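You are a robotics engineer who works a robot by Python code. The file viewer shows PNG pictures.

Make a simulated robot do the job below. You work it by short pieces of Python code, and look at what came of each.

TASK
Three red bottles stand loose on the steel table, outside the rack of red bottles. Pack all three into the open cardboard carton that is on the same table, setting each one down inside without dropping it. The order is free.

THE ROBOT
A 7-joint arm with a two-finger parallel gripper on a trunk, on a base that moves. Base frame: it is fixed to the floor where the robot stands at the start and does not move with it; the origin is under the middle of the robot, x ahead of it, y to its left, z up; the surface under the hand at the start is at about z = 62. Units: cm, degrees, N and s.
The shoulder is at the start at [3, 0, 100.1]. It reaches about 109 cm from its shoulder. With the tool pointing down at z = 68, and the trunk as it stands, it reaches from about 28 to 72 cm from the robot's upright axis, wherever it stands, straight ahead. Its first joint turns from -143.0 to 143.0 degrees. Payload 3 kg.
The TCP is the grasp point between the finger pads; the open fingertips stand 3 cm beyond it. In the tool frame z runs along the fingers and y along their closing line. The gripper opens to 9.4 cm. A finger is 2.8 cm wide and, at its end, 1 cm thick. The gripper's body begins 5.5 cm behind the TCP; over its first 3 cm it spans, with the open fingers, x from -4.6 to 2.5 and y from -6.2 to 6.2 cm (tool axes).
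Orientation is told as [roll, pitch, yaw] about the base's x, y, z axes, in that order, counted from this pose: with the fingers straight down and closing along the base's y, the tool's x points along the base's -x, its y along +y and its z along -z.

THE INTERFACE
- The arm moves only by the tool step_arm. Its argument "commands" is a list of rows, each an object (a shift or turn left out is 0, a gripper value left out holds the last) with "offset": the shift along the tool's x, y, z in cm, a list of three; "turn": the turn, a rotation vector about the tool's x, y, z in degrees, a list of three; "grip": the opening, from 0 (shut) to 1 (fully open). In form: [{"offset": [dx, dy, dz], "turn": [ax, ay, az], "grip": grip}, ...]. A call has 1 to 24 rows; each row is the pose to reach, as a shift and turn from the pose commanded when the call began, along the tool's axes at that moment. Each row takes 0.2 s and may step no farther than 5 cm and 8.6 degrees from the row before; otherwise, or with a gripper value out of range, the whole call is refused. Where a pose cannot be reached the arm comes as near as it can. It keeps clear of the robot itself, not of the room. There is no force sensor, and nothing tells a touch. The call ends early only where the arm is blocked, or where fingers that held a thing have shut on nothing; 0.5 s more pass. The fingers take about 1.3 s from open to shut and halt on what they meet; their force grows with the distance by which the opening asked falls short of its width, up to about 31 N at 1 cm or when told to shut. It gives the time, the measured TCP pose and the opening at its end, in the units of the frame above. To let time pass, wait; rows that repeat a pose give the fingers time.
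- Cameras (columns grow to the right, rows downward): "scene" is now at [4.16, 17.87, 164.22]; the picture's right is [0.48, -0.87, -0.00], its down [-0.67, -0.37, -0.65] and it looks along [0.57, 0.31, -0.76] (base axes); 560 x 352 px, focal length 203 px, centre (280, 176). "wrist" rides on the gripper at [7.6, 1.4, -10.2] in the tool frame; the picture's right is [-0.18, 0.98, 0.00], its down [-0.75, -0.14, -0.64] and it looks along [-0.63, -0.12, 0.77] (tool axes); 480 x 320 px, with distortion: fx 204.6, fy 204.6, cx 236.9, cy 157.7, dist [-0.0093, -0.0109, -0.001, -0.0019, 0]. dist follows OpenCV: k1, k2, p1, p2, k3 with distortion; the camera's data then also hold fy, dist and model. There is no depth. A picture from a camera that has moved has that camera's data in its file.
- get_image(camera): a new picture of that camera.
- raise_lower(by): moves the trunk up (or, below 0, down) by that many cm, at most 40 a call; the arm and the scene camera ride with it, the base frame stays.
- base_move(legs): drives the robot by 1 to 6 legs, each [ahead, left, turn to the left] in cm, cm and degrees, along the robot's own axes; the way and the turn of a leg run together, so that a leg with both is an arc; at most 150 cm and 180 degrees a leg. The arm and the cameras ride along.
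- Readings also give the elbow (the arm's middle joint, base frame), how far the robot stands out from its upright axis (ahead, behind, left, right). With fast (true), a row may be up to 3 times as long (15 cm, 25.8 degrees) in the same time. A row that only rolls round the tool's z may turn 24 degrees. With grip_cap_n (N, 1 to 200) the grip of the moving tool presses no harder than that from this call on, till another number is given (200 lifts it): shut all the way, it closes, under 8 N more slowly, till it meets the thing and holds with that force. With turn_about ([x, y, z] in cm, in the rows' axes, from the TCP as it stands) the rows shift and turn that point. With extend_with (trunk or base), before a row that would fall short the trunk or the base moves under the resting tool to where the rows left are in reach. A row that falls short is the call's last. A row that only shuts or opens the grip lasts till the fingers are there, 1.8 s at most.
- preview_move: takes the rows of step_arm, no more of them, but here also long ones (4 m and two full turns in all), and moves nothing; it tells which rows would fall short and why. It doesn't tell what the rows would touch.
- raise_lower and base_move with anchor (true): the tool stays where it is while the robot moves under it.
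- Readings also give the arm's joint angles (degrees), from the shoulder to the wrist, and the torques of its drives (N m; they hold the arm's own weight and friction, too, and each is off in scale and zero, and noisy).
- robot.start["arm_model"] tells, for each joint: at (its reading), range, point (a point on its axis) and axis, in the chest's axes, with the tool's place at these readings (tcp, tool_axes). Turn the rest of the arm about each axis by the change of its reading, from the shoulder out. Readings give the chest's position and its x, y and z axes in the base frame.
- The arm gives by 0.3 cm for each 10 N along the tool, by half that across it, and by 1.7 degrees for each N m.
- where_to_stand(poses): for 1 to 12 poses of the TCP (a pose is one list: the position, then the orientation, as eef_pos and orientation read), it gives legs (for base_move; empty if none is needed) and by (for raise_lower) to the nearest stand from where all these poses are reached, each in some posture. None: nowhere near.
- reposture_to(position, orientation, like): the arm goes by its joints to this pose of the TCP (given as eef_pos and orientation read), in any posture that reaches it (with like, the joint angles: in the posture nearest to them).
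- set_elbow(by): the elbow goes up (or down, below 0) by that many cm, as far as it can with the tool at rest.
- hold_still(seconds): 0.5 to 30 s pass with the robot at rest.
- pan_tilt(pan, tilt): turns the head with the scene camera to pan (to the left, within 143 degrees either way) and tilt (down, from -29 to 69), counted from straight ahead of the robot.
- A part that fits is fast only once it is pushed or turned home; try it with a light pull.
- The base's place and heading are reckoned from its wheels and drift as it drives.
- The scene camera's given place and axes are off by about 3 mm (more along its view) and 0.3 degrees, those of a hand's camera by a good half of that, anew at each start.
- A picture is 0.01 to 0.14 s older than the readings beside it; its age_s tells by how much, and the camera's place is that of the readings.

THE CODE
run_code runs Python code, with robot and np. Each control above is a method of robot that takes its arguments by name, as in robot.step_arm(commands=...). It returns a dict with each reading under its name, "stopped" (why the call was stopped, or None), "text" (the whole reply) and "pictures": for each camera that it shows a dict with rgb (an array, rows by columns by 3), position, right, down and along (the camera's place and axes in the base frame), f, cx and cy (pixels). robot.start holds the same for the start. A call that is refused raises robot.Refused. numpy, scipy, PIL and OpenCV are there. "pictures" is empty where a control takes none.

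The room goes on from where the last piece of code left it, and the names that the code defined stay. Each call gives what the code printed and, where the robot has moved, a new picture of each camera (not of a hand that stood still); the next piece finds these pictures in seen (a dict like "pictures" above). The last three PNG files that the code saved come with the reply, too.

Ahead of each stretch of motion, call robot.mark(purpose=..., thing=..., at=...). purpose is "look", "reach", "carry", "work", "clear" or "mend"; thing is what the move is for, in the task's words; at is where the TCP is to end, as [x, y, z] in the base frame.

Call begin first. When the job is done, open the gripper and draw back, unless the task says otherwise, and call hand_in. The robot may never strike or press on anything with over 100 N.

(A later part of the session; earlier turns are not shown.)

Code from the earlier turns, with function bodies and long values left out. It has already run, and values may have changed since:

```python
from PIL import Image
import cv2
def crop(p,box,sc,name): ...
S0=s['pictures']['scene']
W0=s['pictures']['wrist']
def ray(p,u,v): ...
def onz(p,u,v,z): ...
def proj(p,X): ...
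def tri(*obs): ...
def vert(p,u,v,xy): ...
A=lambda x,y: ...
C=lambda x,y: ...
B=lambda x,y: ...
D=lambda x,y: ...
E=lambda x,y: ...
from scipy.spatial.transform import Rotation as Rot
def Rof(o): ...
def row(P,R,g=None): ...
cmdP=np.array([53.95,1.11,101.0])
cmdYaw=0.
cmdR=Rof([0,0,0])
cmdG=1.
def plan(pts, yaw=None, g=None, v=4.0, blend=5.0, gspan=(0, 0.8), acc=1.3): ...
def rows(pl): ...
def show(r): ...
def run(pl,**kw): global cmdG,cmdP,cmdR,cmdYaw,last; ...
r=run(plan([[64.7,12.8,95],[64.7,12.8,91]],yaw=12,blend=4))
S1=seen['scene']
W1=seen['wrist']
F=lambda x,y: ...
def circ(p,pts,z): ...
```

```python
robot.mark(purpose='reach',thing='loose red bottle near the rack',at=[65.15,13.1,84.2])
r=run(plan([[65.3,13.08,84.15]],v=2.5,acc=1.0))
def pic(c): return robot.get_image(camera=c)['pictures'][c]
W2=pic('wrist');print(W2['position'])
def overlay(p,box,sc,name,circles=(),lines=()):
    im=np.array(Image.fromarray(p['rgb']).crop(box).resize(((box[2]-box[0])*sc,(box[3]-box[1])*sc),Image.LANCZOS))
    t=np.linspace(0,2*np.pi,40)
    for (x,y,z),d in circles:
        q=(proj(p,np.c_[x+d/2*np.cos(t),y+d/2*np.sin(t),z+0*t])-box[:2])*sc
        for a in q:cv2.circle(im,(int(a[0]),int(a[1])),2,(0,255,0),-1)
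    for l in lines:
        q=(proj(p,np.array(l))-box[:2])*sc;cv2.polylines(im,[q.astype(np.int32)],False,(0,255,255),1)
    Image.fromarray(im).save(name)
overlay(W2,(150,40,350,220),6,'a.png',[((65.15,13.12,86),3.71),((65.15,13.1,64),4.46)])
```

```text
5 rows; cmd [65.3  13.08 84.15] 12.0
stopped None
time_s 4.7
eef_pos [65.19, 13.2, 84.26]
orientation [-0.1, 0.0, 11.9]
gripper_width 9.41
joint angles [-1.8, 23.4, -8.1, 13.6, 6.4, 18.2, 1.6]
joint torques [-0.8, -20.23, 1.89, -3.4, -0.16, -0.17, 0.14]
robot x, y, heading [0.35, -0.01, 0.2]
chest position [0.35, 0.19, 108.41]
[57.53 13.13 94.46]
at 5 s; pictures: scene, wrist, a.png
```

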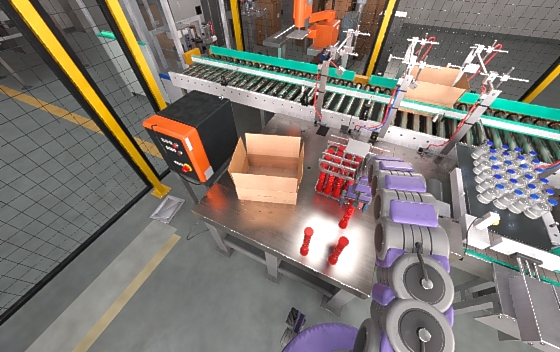

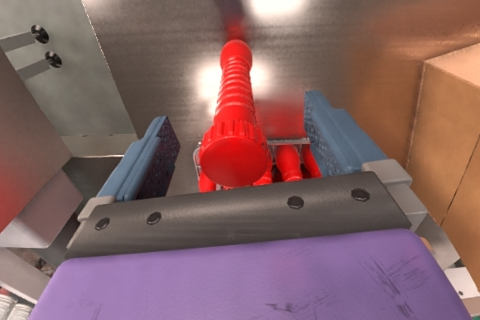

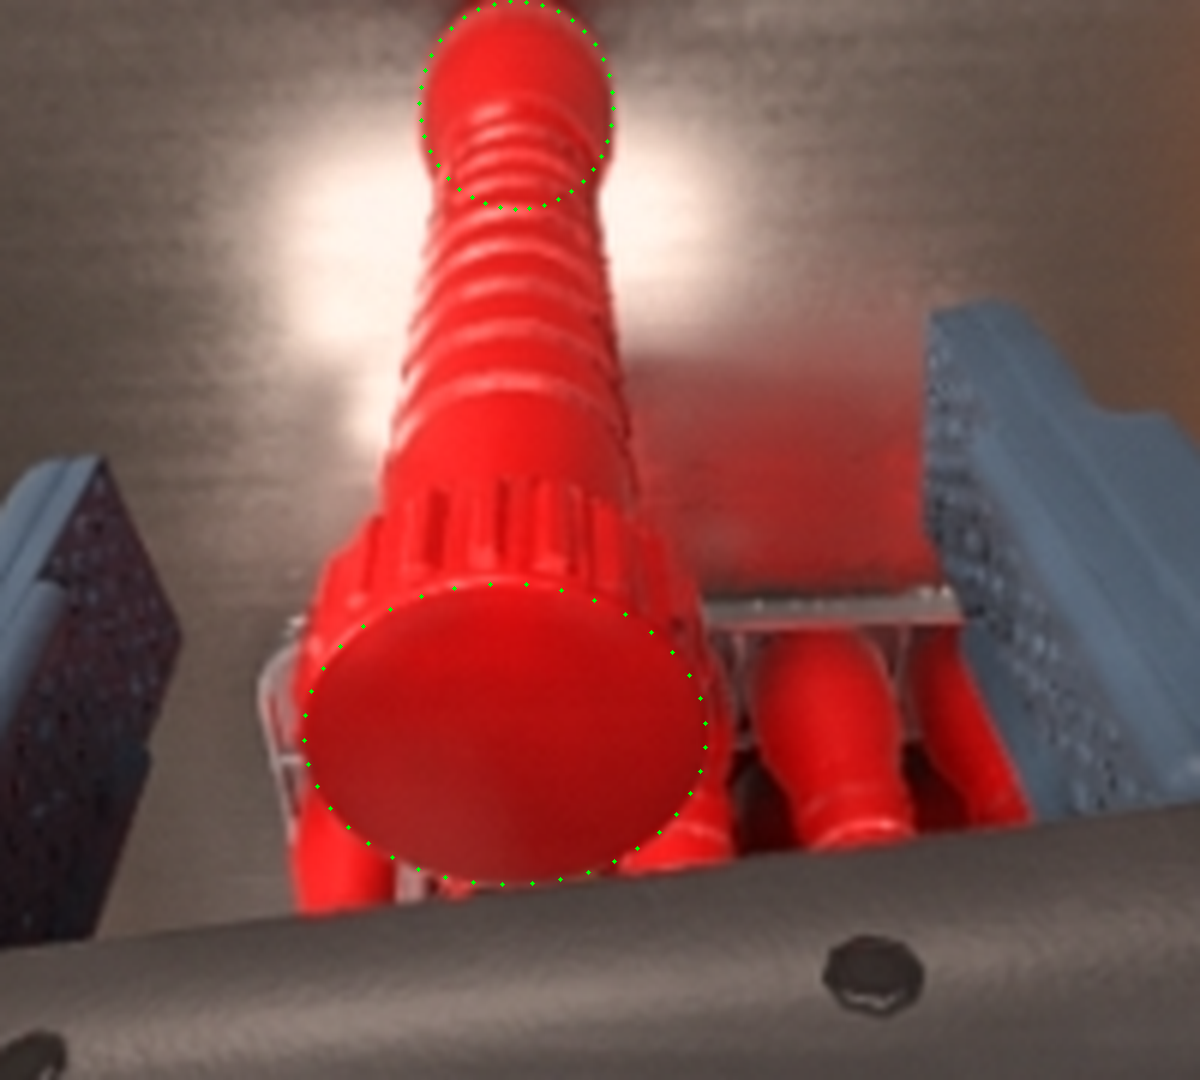

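```python
r=run([(cmdP,cmdYaw,0.)],grip_cap_n=25)
W3=pic('wrist')
overlay(W3,(150,20,350,220),5,'a.png',[((65.15,13.12,86),3.71),((65.15,13.1,64),4.46)])
assert 3.3<r['gripper_width']<4.6
robot.mark(purpose='carry',thing='first red bottle to the carton',at=[65.3,69.2,84.6])
r=run(plan([[65.3,13.08,92],[63.5,16,114]],yaw=18,v=4,acc=1.0))
W4=pic('wrist');crop(W4,(150,20,350,220),5,'b.png')
```

```text
1 rows; cmd [65.3  13.08 84.15] 12.0
stopped None
time_s 6.7
eef_pos [65.09, 13.08, 84.33]
orientation [0.1, -0.2, 11.9]
gripper_width 3.92
joint angles [-1.8, 23.3, -8.0, 13.7, 6.8, 18.0, 1.0]
joint torques [-0.75, -19.42, 0.95, -2.98, 0.03, -0.07, 0.16]
robot x, y, heading [0.35, -0.01, 0.2]
chest position [0.35, 0.18, 108.41]
12 rows; cmd [ 63.5  16.  114. ] 18.0
stopped None
time_s 9.7
eef_pos [63.34, 16.12, 114.01]
orientation [0.0, 0.1, 18.0]
gripper_width 3.92
joint angles [-4.4, 16.2, -6.9, 9.1, 9.0, 31.4, -2.6]
joint torques [-0.06, -19.05, 2.59, -6.12, -0.03, -0.09, 0.05]
robot x, y, heading [0.35, -0.01, 0.2]
chest position [0.31, 0.2, 108.41]
at 10 s; pictures: scene, wrist, a.png, b.png
```

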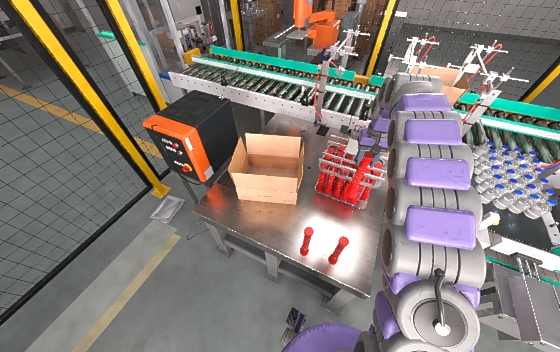

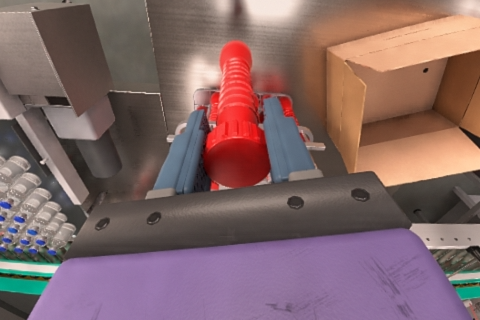

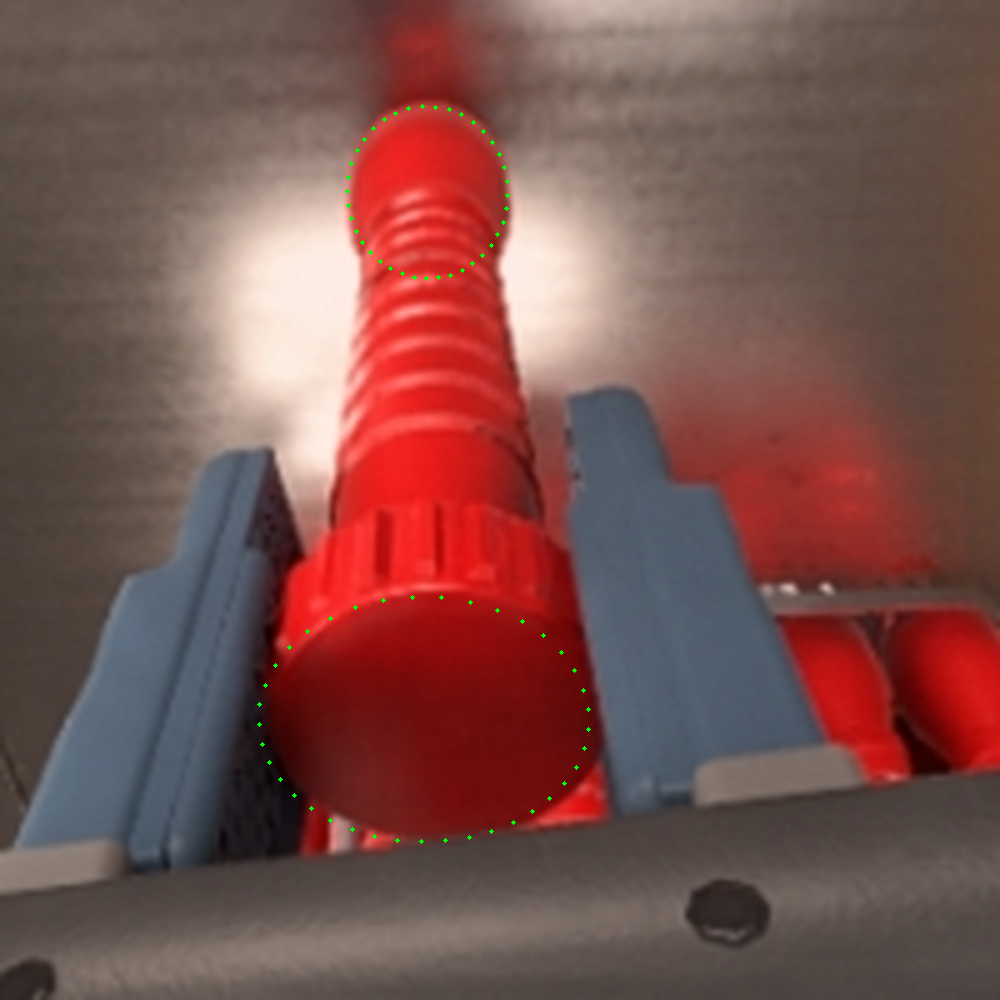

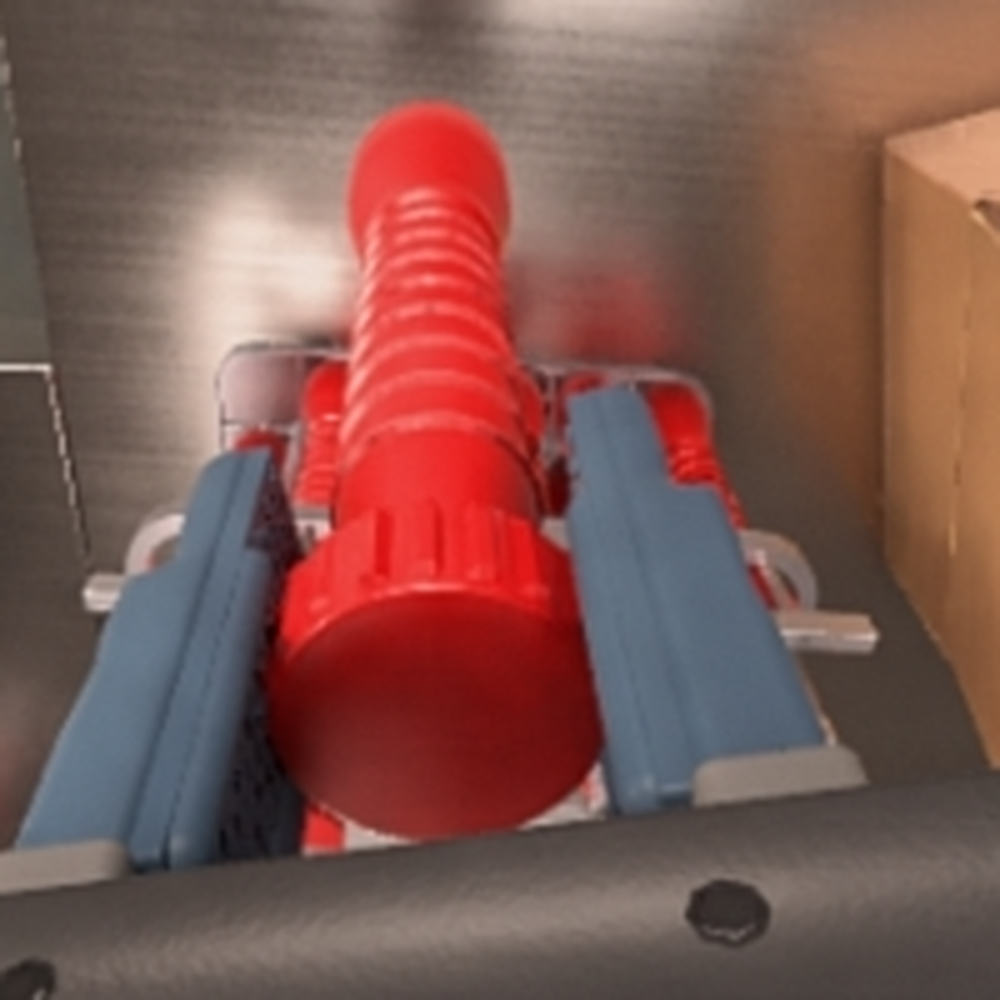

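```python
crop(W4,(310,0,480,195),6,'a.png')
print(onz(W4,426.5,71,63),onz(S0,309,168,62.5))
print('corner',tri((W0,260+972/6,50+42/6),(W1,398,54),(W4,150+887/5,20+142/5)))
S4=seen['scene']
crop(S4,(300,100,420,220),8,'b.png')
```

```text
[66.09 72.76 63.  ] [95.38 45.9  62.5 ]
corner (array([64.88, 41.18, 62.66]), [0.1, 0.05, 0.11])
at 10 s; pictures: a.png, b.png
```

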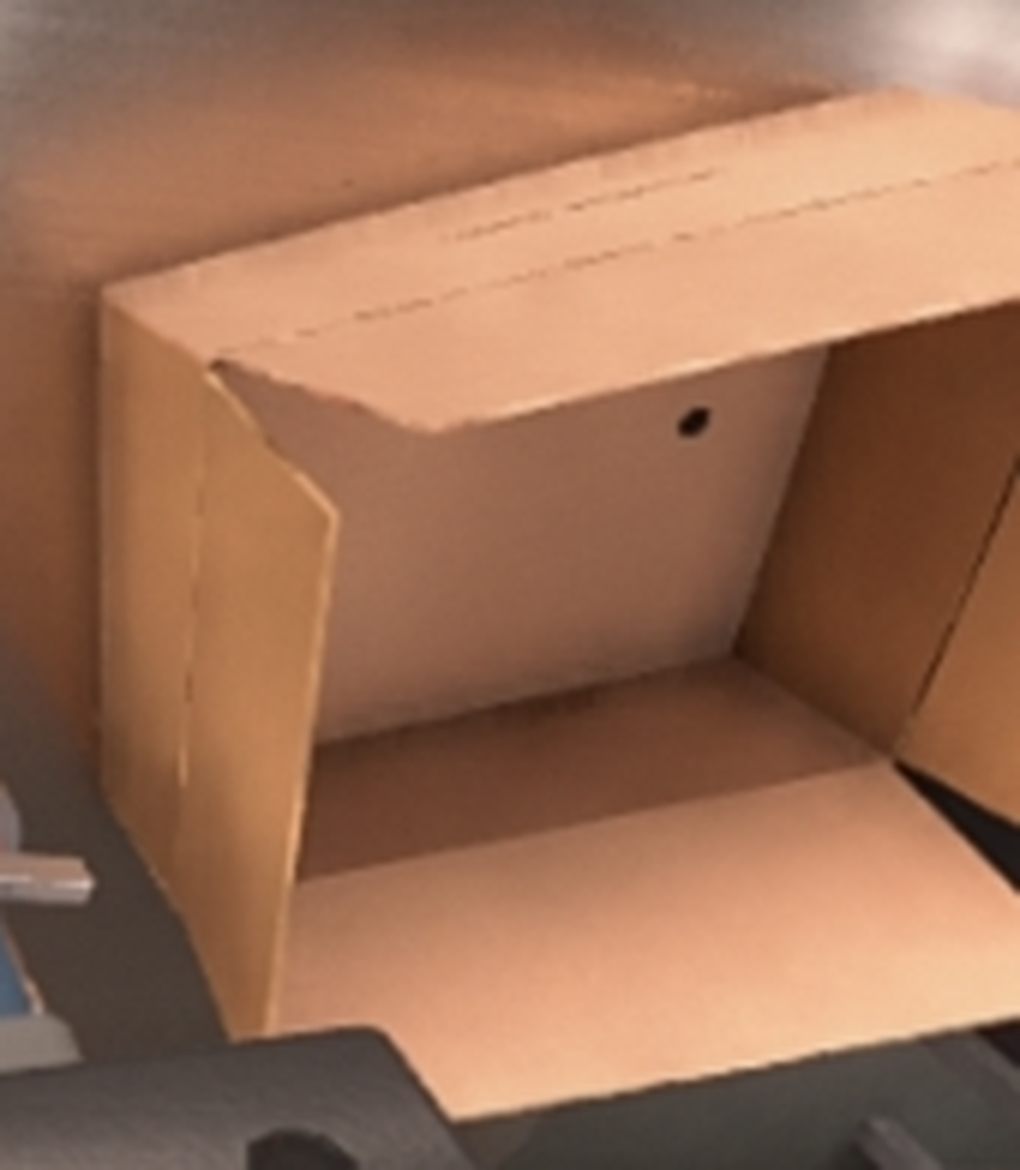

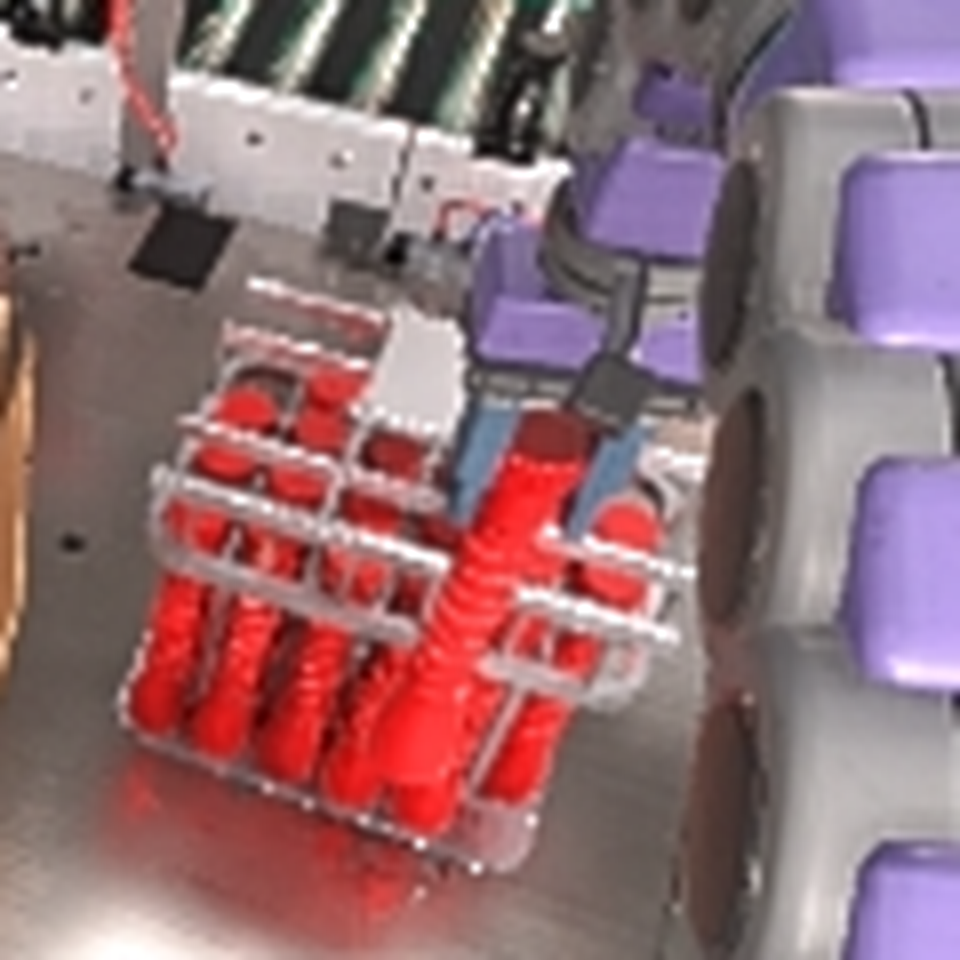

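```python
G=lambda x,y:(310+x/6,y/6)
for n,a,b in [('near flap R',(853,586),(432,433)),('right flap near',(912,530),(337,513)),('far flap R',(890,133),(455,1120)),('floor farL',(322,447),(736,652)),('fold farL',(300,317),(890,760)),('cL',(203,812),(905,88)),('cR',(836,877),(104,290))]:
    print(n,tri((S0,*D(*a)),(W4,*G(*b))))
for t in [(224,492),(642,610),(768,145)]: print(onz(S0,*C(*t),86))
```

```text
near flap R (array([62.99, 40.84, 88.82]), [0.08, 0.08])
right flap near (array([65.51, 39.05, 90.16]), [0.52, 0.52])
far flap R (array([81.87, 48.66, 97.17]), [0.23, 0.23])
floor farL (array([76.1 , 81.45, 64.66]), [0.12, 0.12])
fold farL (array([76.38, 81.69, 75.18]), [0.1, 0.1])
cL (array([51.48, 72.47, 63.16]), [0.0, 0.0])
cR (array([64.64, 40.88, 62.96]), [0.22, 0.22])
[41.93 25.37 86.  ]
[44.81 11.56 86.  ]
[64.85 12.97 86.  ]
at 10 s; pictures: none, as the robot has not moved
```

```python
robot.mark(purpose='carry',thing='first red bottle to the carton',at=[66.5,60,114])
r=robot.base_move(legs=[[3.2,44,0]]);show(r)
W5=pic('wrist');S5=pic('scene')
print(W5['position'],S5['position'])
crop(W5,(90,0,400,200),4,'a.png');crop(S5,(250,110,450,320),5,'b.png')
```

```text
stopped None
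time_s 39.1
eef_pos [66.66, 58.67, 114.13]
orientation [-0.2, 0.2, 17.4]
gripper_width 3.91
joint angles [-4.4, 16.2, -6.9, 9.1, 9.0, 31.4, -2.6]
joint torques [-0.12, -20.35, 2.68, -5.44, -0.13, -0.1, 0.06]
robot x, y, heading [3.21, 42.82, -0.4]
chest position [3.65, 43.23, 108.54]
[ 58.88  57.69 124.4 ] [  7.58  61.01 164.2 ]
at 39 s; pictures: scene, wrist, a.png, b.png
```

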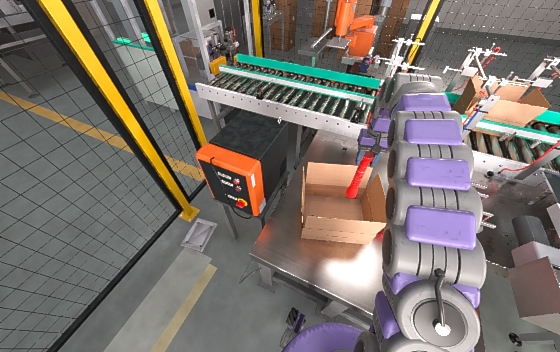

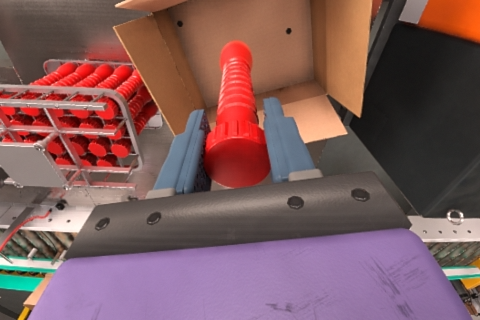

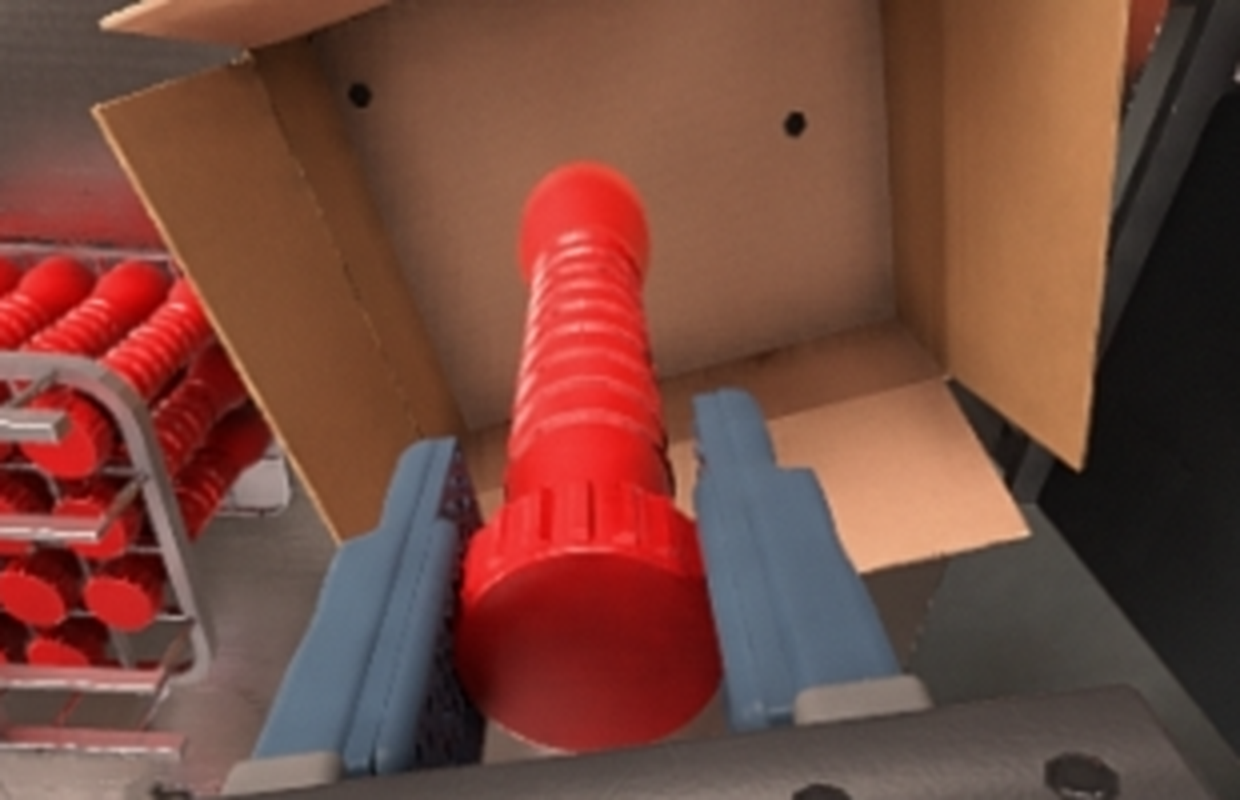

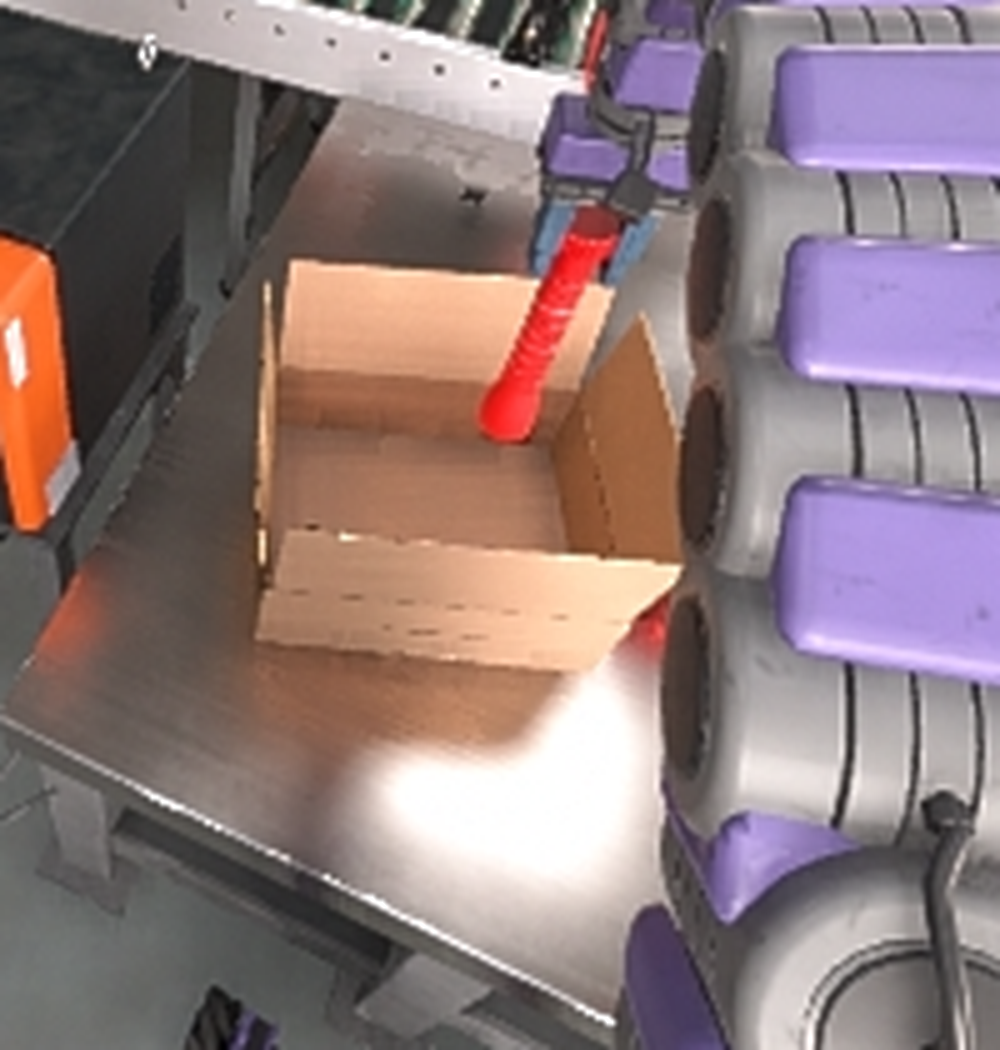

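```python
H=lambda x,y:(90+x/4,y/4);I=lambda x,y:(250+x/5,110+y/5)
for n,q in dict(dotR=(360,95),dotL=(795,124),farL=(895,316),farR=(468,432)).items():print(n,onz(W5,*H(*q),62.9))
print('dot tri',tri((W4,*G(693,422)),(W5,*H(795,124))),tri((S5,*I(313,527)),(W5,*H(795,124))))
print('farL tri',tri((W4,*G(736,652)),(W5,*H(895,316))))
print('near flap R',tri((W4,*G(432,433)),(W5,*H(101,26))),tri((S5,*I(680,567)),(W5,*H(101,26))))
print('right flap',tri((W4,*G(337,513)),(W5,*H(95,107))))
print('left flap far',tri((S5,*I(267,282)),(W5,*H(1082,470))))
print('far flap L',tri((S5,*I(291,261)),(W5,*H(1030,534))))
print('cL',onz(S5,*I(255,639),62.6),onz(S0,*D(203,812),62.6),'cR',onz(S5,*I(592,673),62.6),onz(S0,*D(836,877),62.6))
print('near flap',onz(S5,*I(287,531),88.8),onz(S5,*I(680,567),88.8),onz(S0,*D(122,527),88.8),onz(S0,*D(853,586),88.8))
print('farR',onz(S5,*I(552,446),62.9),tri((S5,*I(552,446)),(W5,*H(468,432))))
def tcp_from_cam(p):
    # tool pose from the wrist camera's pose, calibrated on the start
    Rc0=np.c_[W0['right'],W0['down'],W0['along']];Rc=np.c_[p['right'],p['down'],p['along']]
    dR=Rc@Rc0.T
    return p['position']+dR@np.array([7.62,-1.42,-10.22]),Rot.from_matrix(dR).as_euler('xyz',degrees=True)
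for p in (W0,W1,W2,W3,W4,W5):print(tcp_from_cam(p))
```

```text
dotR [67.57 44.18 62.9 ]
dotL [65.77 72.06 62.9 ]
farL [76.84 82.85 62.9 ]
farR [90.07 51.61 62.9 ]
dot tri (array([65.8 , 71.93, 63.42]), [0.09, 0.09]) (array([65.67, 71.86, 63.81]), [0.01, 0.01])
farL tri (array([76.5 , 82.44, 63.91]), [0.05, 0.05])
near flap R (array([62.9 , 40.87, 88.89]), [0.12, 0.12]) (array([62.72, 40.99, 88.23]), [0.39, 0.39])
right flap (array([65.59, 39.76, 88.3 ]), [0.11, 0.11])
left flap far (array([75.39, 84.25, 88.43]), [0.09, 0.09])
far flap L (array([79.13, 83.23, 88.64]), [0.11, 0.11])
cL [51.28 72.25 62.6 ] [51.74 72.77 62.6 ] cR [64.4  40.51 62.6 ] [64.73 40.75 62.6 ]
near flap [49.83 70.93 88.8 ] [62.07 41.52 88.8 ] [50.13 71.   88.8 ] [62.92 40.78 88.8 ]
farR [89.92 51.1  62.9 ] (array([90.4 , 51.29, 62.28]), [0.25, 0.25])
(array([ 53.87,   1.13, 101.02]), array([ 0.,  0., -0.]))
(array([64.51, 12.92, 91.16]), array([-0.17, -0.12, 11.8 ]))
(array([65.29, 13.28, 84.25]), array([-0.14, -0.02, 11.83]))
(array([65.11, 13.25, 84.33]), array([ 0.13, -0.2 , 11.84]))
(array([ 63.25,  16.22, 114.14]), array([-0.04,  0.16, 18.06]))
(array([ 66.56,  58.62, 114.17]), array([ 0.04,  0.07, 17.43]))
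at 39 s; pictures: none, as the robot has not moved
```

```python
cmdP=np.array([66.7,58.55,114.0]);cmdYaw=17.45;cmdR=Rof([0,0,cmdYaw])
robot.mark(purpose='carry',thing='first red bottle to the carton',at=[67.0,67.7,84.5])
r=run(plan([[67.1,67.7,104],[67.1,67.7,85.1]],yaw=22,v=3.5,acc=.8,blend=6))
W6=pic('wrist');print(tcp_from_cam(W6));crop(W6,(150,0,350,200),5,'a.png')
```

```text
14 rows; cmd [67.1 67.7 85.1] 22.0
stopped None
time_s 42.3
eef_pos [67.07, 67.71, 84.94]
orientation [-0.3, 0.2, 21.8]
gripper_width 3.91
joint angles [-7.3, 24.6, -11.5, 10.9, 7.0, 20.6, 3.8]
joint torques [-0.61, -20.79, 2.21, -4.69, 0.0, 0.04, 0.14]
robot x, y, heading [3.21, 42.81, -0.4]
chest position [3.68, 43.26, 108.54]
(array([66.81, 67.83, 85.15]), array([-0.11,  0.26, 21.9 ]))
at 42 s; pictures: scene, wrist, a.png
```

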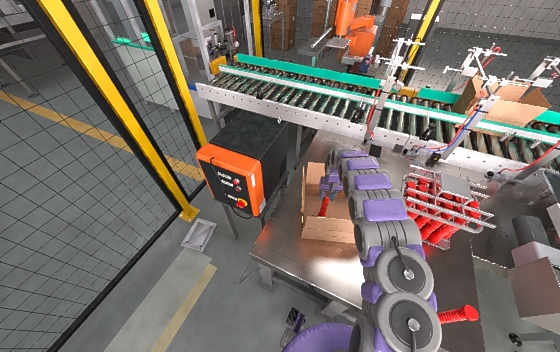

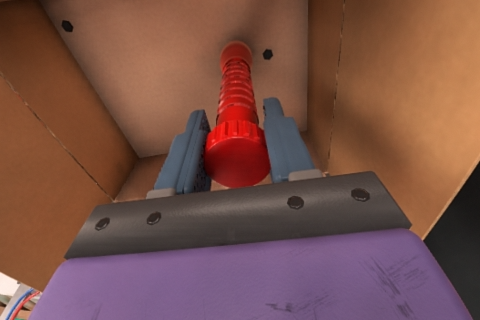

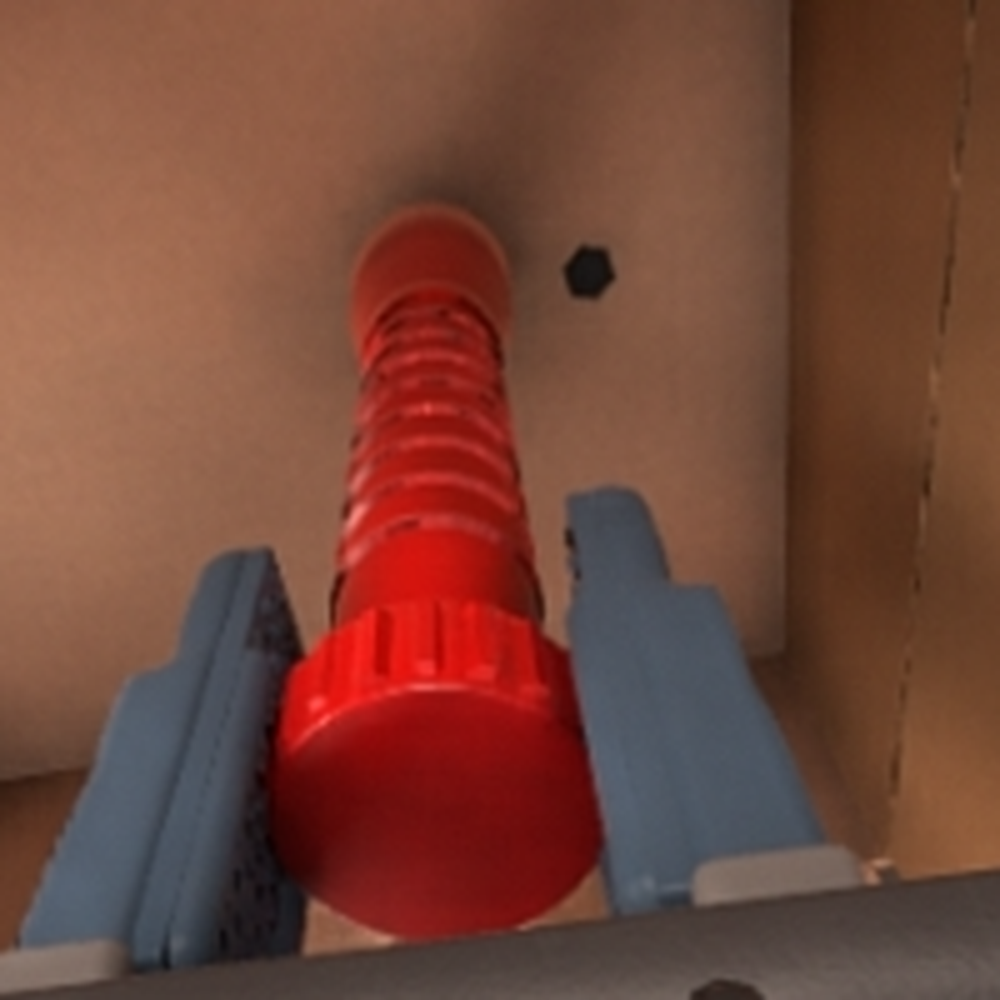

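```python
print('floor',tri((W5,*H(795,124)),(W6,150+590/5,271/5)),tri((W5,*H(360,95)),(W6,68,26.5)))
r=run(plan([[67.1,67.7,84.3]],v=.35,acc=.3))
W7=pic('wrist');print(tcp_from_cam(W7));crop(W7,(150,0,350,200),5,'a.png')
```

```text
floor (array([65.95, 72.44, 61.2 ]), [0.02, 0.02]) (array([67.58, 44.09, 62.55]), [0.04, 0.04])
4 rows; cmd [67.1 67.7 84.3] 22.0
stopped None
time_s 43.5
eef_pos [67.04, 67.63, 84.72]
orientation [0.0, 0.2, 21.9]
gripper_width 3.91
joint angles [-7.2, 24.8, -11.4, 10.6, 6.8, 20.7, 3.7]
joint torques [-0.79, -3.38, 1.3, 6.42, -0.22, 0.4, 0.1]
robot x, y, heading [3.21, 42.81, -0.4]
chest position [3.36, 43.28, 108.49]
(array([66.96, 67.81, 84.71]), array([ 0.07,  0.13, 21.99]))
at 44 s; pictures: scene, wrist, a.png
```

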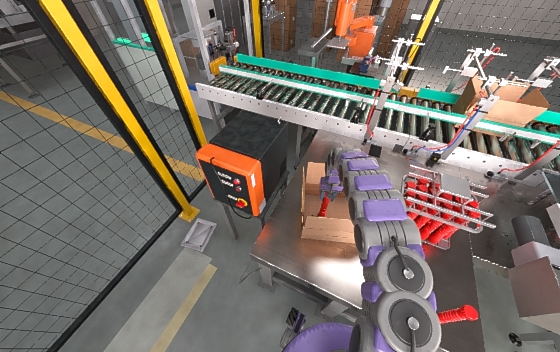

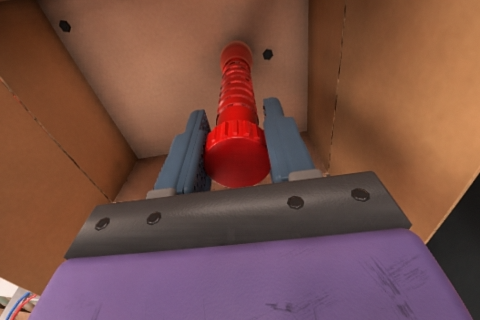

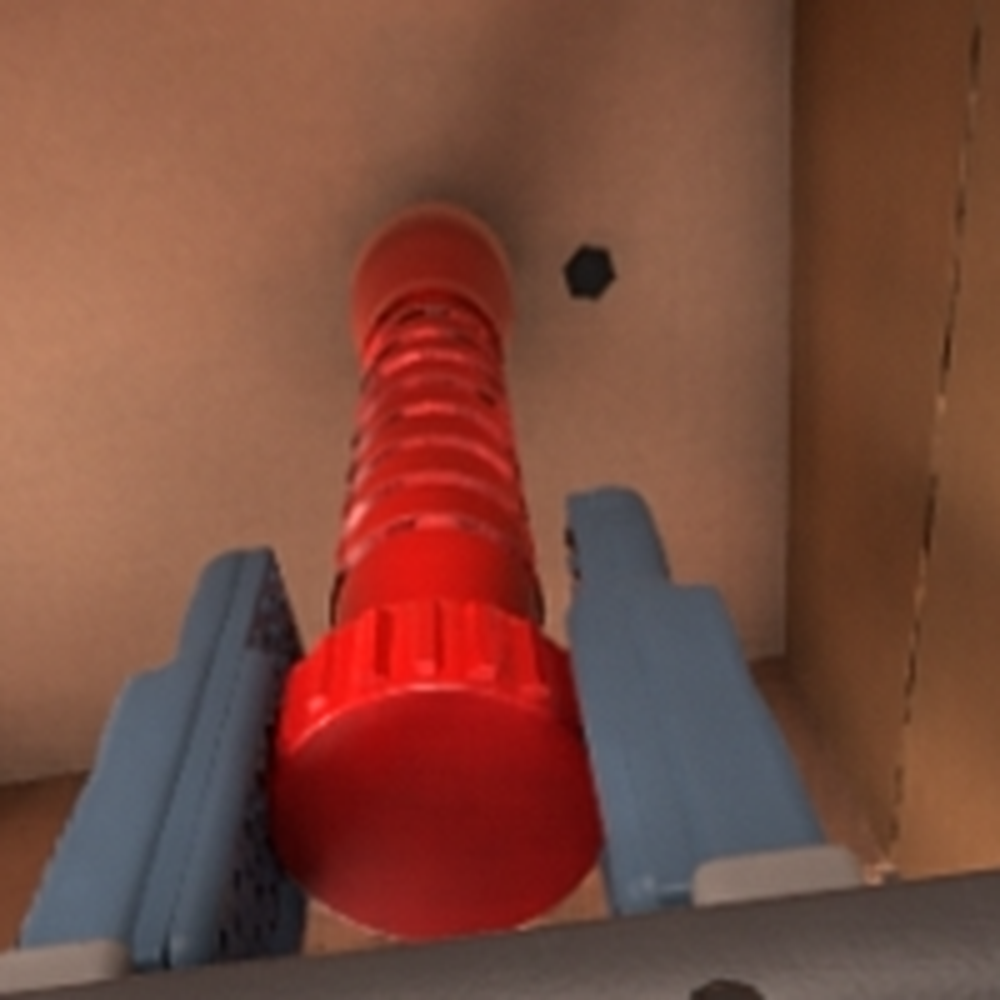

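```python
robot.mark(purpose='clear',thing='first red bottle in the carton',at=[67.0,67.7,96])
P=np.array([67.1,67.7,84.7])
r=run([(P,22,None),(P,22,.7)])
W8=pic('wrist');print(tcp_from_cam(W8));crop(W8,(150,0,350,200),5,'a.png')
```

```text
2 rows; cmd [67.1 67.7 84.7] 22
stopped None
time_s 44.4
eef_pos [67.08, 67.61, 84.75]
orientation [-0.1, 0.3, 21.9]
gripper_width 6.64
joint angles [-7.2, 24.8, -11.4, 10.7, 6.8, 20.7, 3.8]
joint torques [-0.38, -20.05, 1.44, -4.12, 0.04, -0.07, 0.1]
robot x, y, heading [3.21, 42.81, -0.4]
chest position [3.61, 43.25, 108.48]
(array([66.97, 67.66, 84.86]), array([-0.05,  0.26, 21.77]))
at 44 s; pictures: scene, wrist, a.png
```

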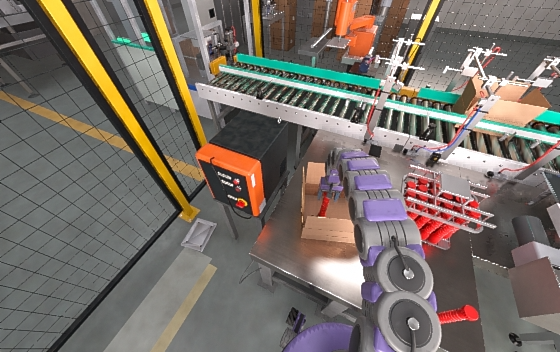

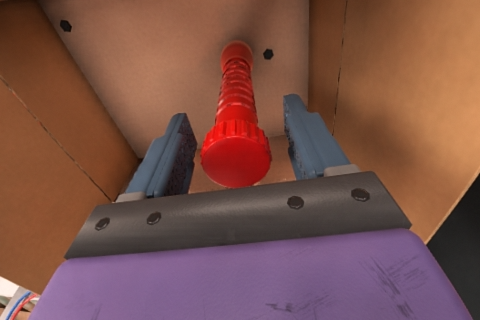

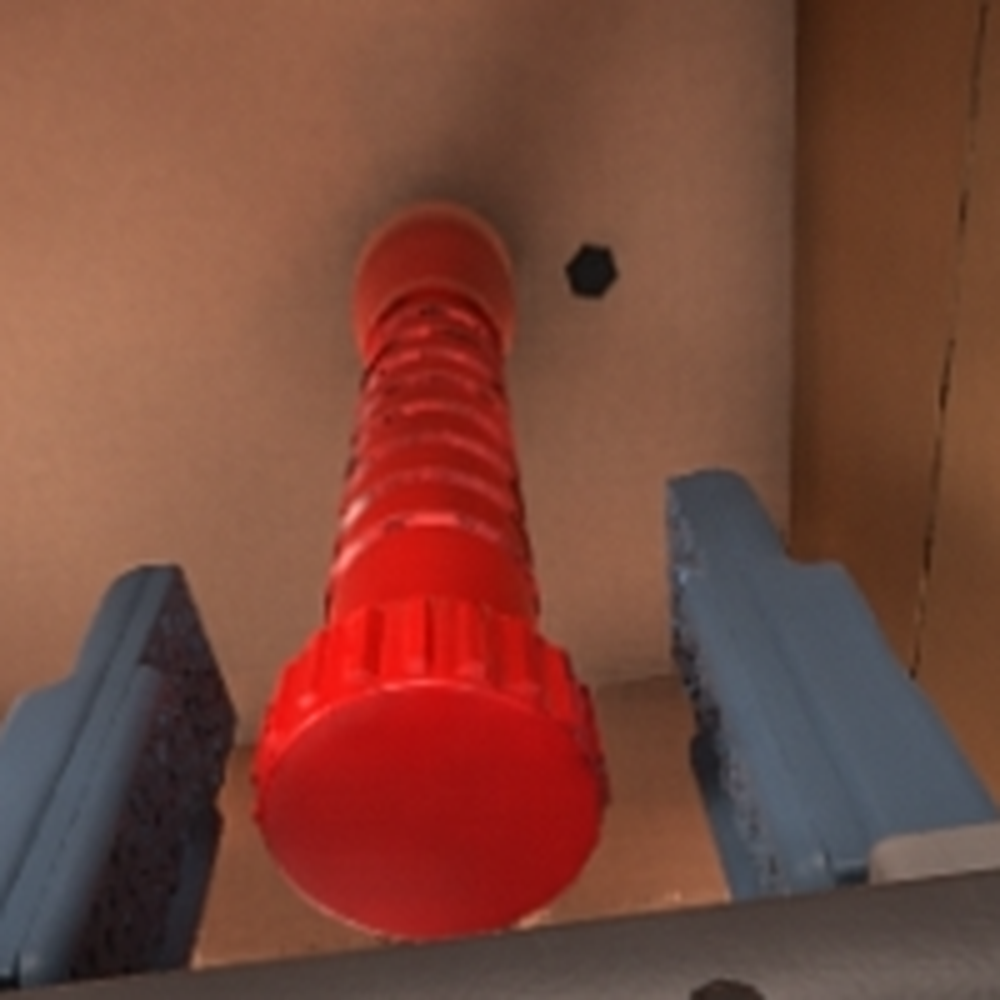

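```python
print('B2 now',onz(seen['scene'],471.5,313,86))
robot.mark(purpose='reach',thing='second loose red bottle',at=[41.9,25.1,84.3])
r=run(plan([[67.1,67.7,97],[42.0,25.0,97],[42.0,25.0,91]],yaw=12,g=.85,gspan=(.25,.8),v=4.5,acc=1.1,blend=[5.5,6]))
W9=pic('wrist');print(tcp_from_cam(W9));crop(W9,(190,25,290,145),9,'a.png')
```

```text
B2 now [44.47 10.99 86.  ]
19 rows; cmd [42. 25. 91.] 12.0
stopped None
time_s 49.4
eef_pos [41.89, 24.97, 91.19]
orientation [0.0, 0.2, 12.2]
gripper_width 7.84
joint angles [26.0, 11.0, 1.3, 31.9, -7.1, 6.5, -33.4]
joint torques [-0.47, -14.31, 0.95, -1.03, -0.09, -0.44, 0.13]
robot x, y, heading [3.21, 42.81, -0.4]
chest position [3.53, 43.0, 108.43]
(array([41.77, 24.98, 91.29]), array([ 0.12,  0.07, 12.08]))
at 49 s; pictures: scene, wrist, a.png
```

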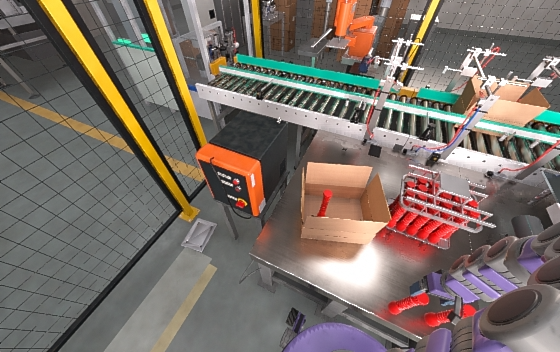

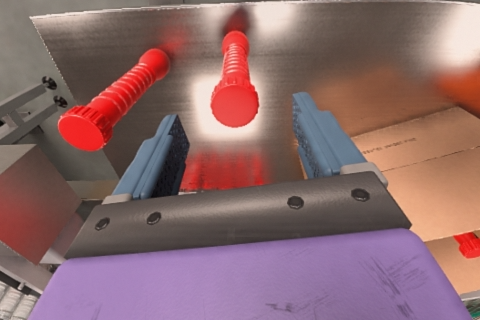

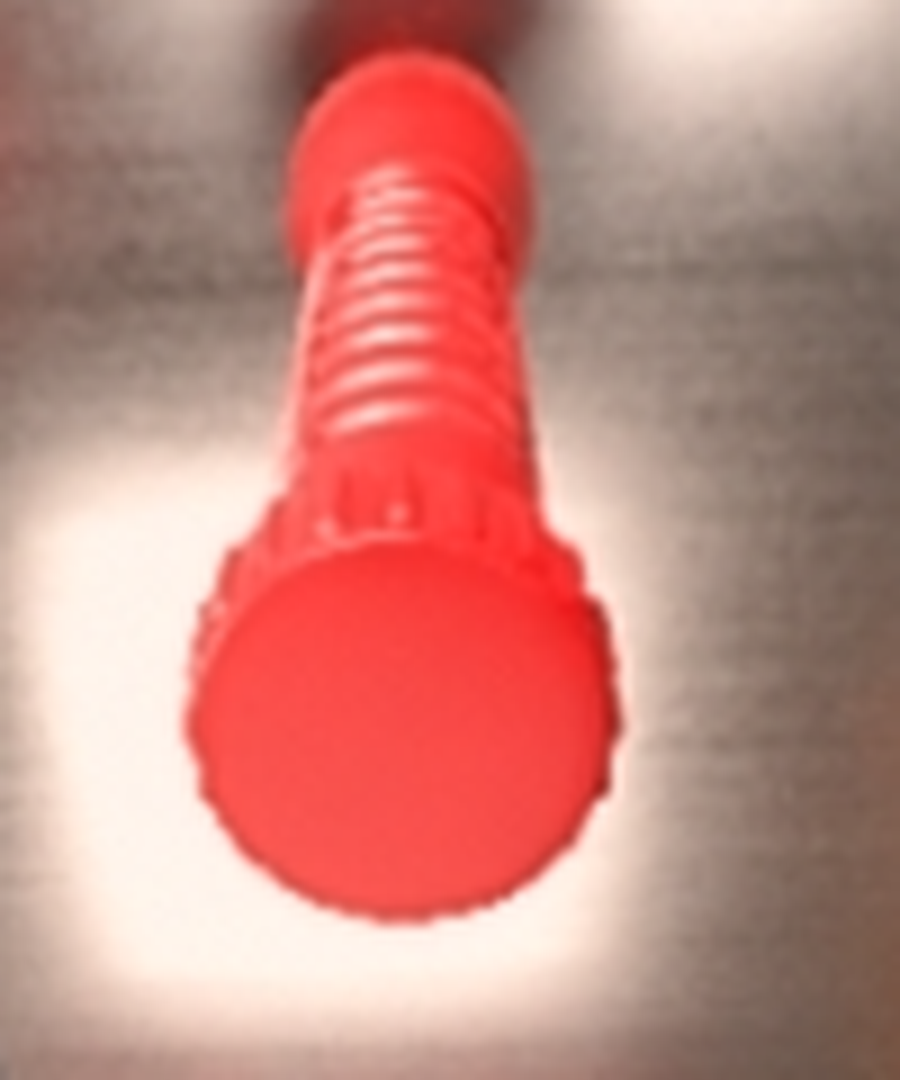

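```python
c,d=circ(W9,[F(200,725),F(608,725),F(400,538),F(403,918)],86);print(c,d)
print(circ(W9,[F(287,195),F(535,195),F(412,50)],64))
B2=onz(W9,81,132,86);print('B2',B2,onz(W9,155,64,64))
t=(tcp_from_cam(W9)[0]*2+np.array(last['eef_pos']))/3
dl=c-t[:2];print(dl);assert np.linalg.norm(dl)<1
r=run(plan([[cmdP[0]+dl[0],cmdP[1]+dl[1],84.1]],v=2.5,acc=1.0))
W10=pic('wrist');print(tcp_from_cam(W10))
overlay(W10,(150,20,350,220),5,'a.png',[((*c,86),3.71),((*c,64),4.46)])
```

```text
[41.61 24.8 ] 3.71
(array([41.49, 24.79]), 4.54)
B2 [44.34 11.04 86.  ] [44.57 10.9  64.  ]
[-0.2  -0.17]
6 rows; cmd [41.8  24.83 84.1 ] 12.0
stopped None
time_s 50.9
eef_pos [41.79, 24.71, 84.09]
orientation [0.1, 0.2, 12.2]
gripper_width 7.84
joint angles [26.4, 14.7, 0.7, 31.9, -7.2, 2.9, -32.9]
joint torques [-0.83, -14.23, 0.54, -0.8, 0.03, 0.08, 0.19]
robot x, y, heading [3.21, 42.81, -0.4]
chest position [3.56, 42.98, 108.43]
(array([41.69, 24.75, 84.29]), array([ 0.06,  0.16, 12.2 ]))
at 51 s; pictures: scene, wrist, a.png
```

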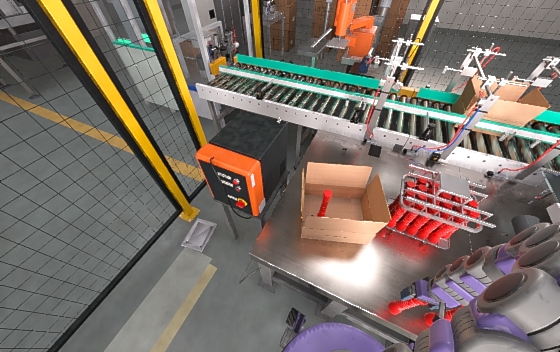

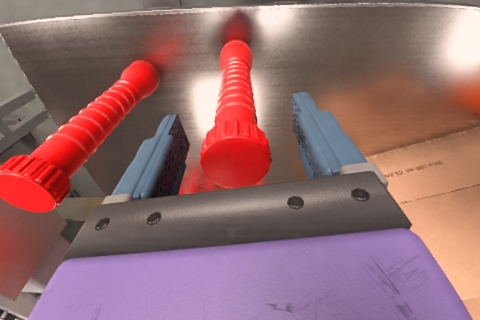

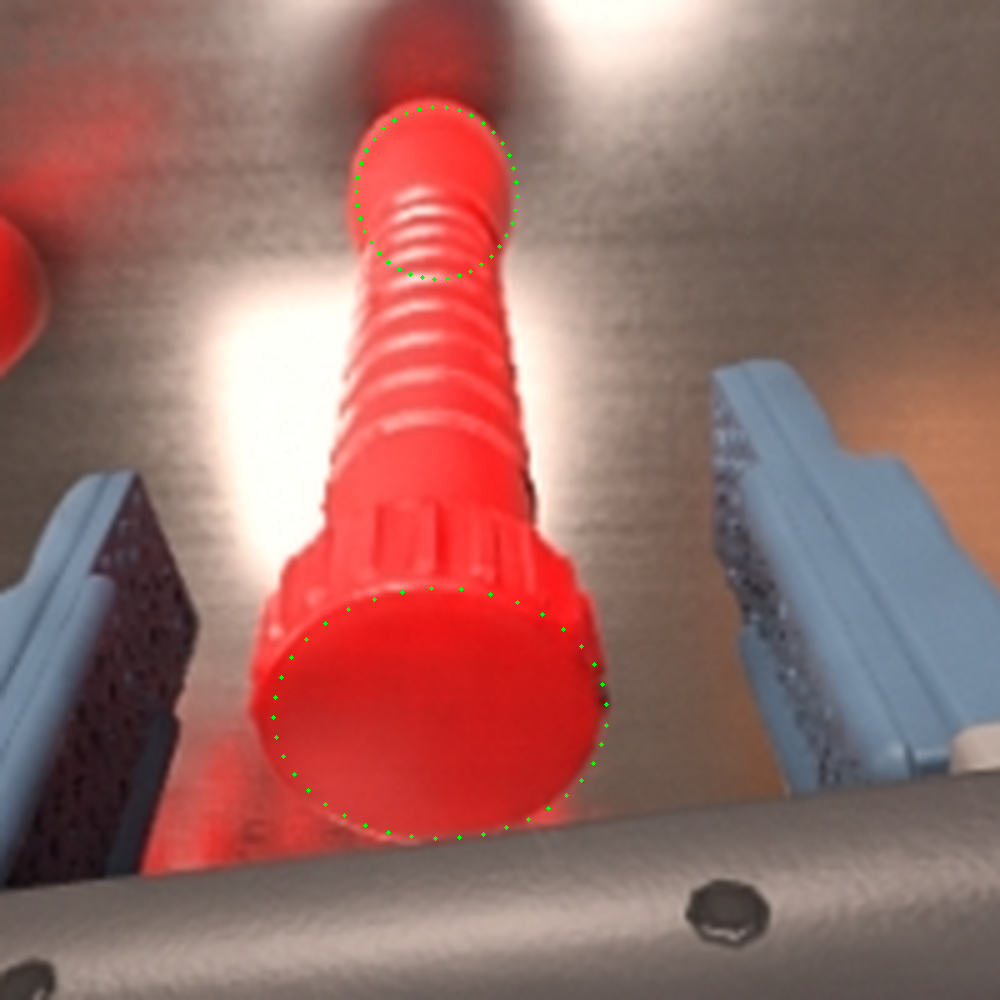

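```python
r=run([(cmdP,cmdYaw,0.)],grip_cap_n=25)
assert 3.5<r['gripper_width']<4.4
print('grasp',tcp_from_cam(pic('wrist')))
robot.mark(purpose='carry',thing='second red bottle to the carton',at=[70.1,60.3,84.7])
pl=plan([[cmdP[0],cmdP[1],93],[51.5,37.5,114],[70.2,60.3,114],[70.2,60.3,88]],yaw=22,v=4.3,acc=1.0,blend=[5,7,6]);print(len(pl))
r=run(pl)
W11=pic('wrist');print(tcp_from_cam(W11));crop(W11,(150,0,350,200),5,'a.png')
```

```text
1 rows; cmd [41.8  24.83 84.1 ] 12.0
stopped None
time_s 52.7
eef_pos [41.8, 24.75, 84.23]
orientation [0.0, 0.4, 12.2]
gripper_width 3.87
joint angles [26.4, 14.7, 0.6, 31.8, -7.2, 3.0, -32.8]
joint torques [-0.42, -15.74, 0.78, -1.14, -0.16, -0.33, 0.1]
robot x, y, heading [3.21, 42.81, -0.4]
chest position [3.55, 42.98, 108.43]
grasp (array([41.66, 24.8 , 84.17]), array([ 0.04,  0.24, 12.09]))
25
Traceback (most recent call last):
  File "code19", line 6, in <module>
    r=run(pl)
  File "code5", line 29, in run
    rw=rows(pl);t=robot.preview_move(commands=rw)['text']
                  ~~~~~~~~~~~~~~~~~~^^^^^^^^^^^^^
Refused: the rows must be a list of 1 to 24 entries
at 53 s; pictures: scene, wrist
```

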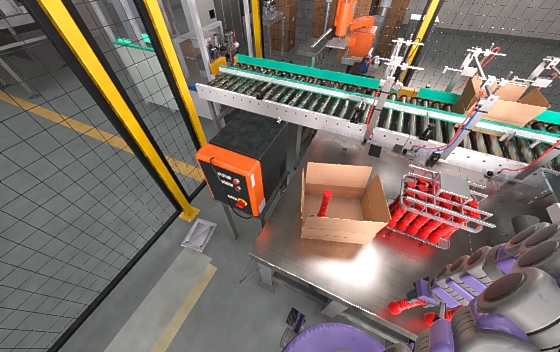

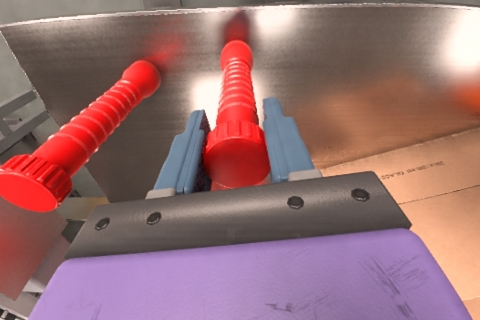

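```python
def plan24(*a,**k):
    for v in np.arange(4.0,4.96,.05):
        pl=plan(*a,v=v,**k)
        if len(pl)<=24:return pl
    raise ValueError('too long')
pl=plan24([[cmdP[0],cmdP[1],93],[51.5,37.5,114],[70.2,60.3,114],[70.2,60.3,88]],yaw=22,acc=1.0,blend=[5,7,6])
r=run(pl)
W11=pic('wrist');print(tcp_from_cam(W11));crop(W11,(150,0,350,200),5,'a.png')
```

```text
24 rows; cmd [70.2 60.3 88. ] 22.0
stopped None
time_s 58.7
eef_pos [70.23, 60.44, 87.92]
orientation [0.0, 0.0, 22.1]
gripper_width 3.87
joint angles [-1.8, 23.9, -10.4, 10.4, 7.0, 21.9, -3.9]
joint torques [-0.04, -19.76, 2.25, -3.04, -0.17, -0.22, 0.15]
robot x, y, heading [3.21, 42.81, -0.4]
chest position [3.62, 43.22, 108.5]
(array([70.08, 60.52, 87.96]), array([-0.01,  0.04, 22.  ]))
at 59 s; pictures: scene, wrist, a.png
```

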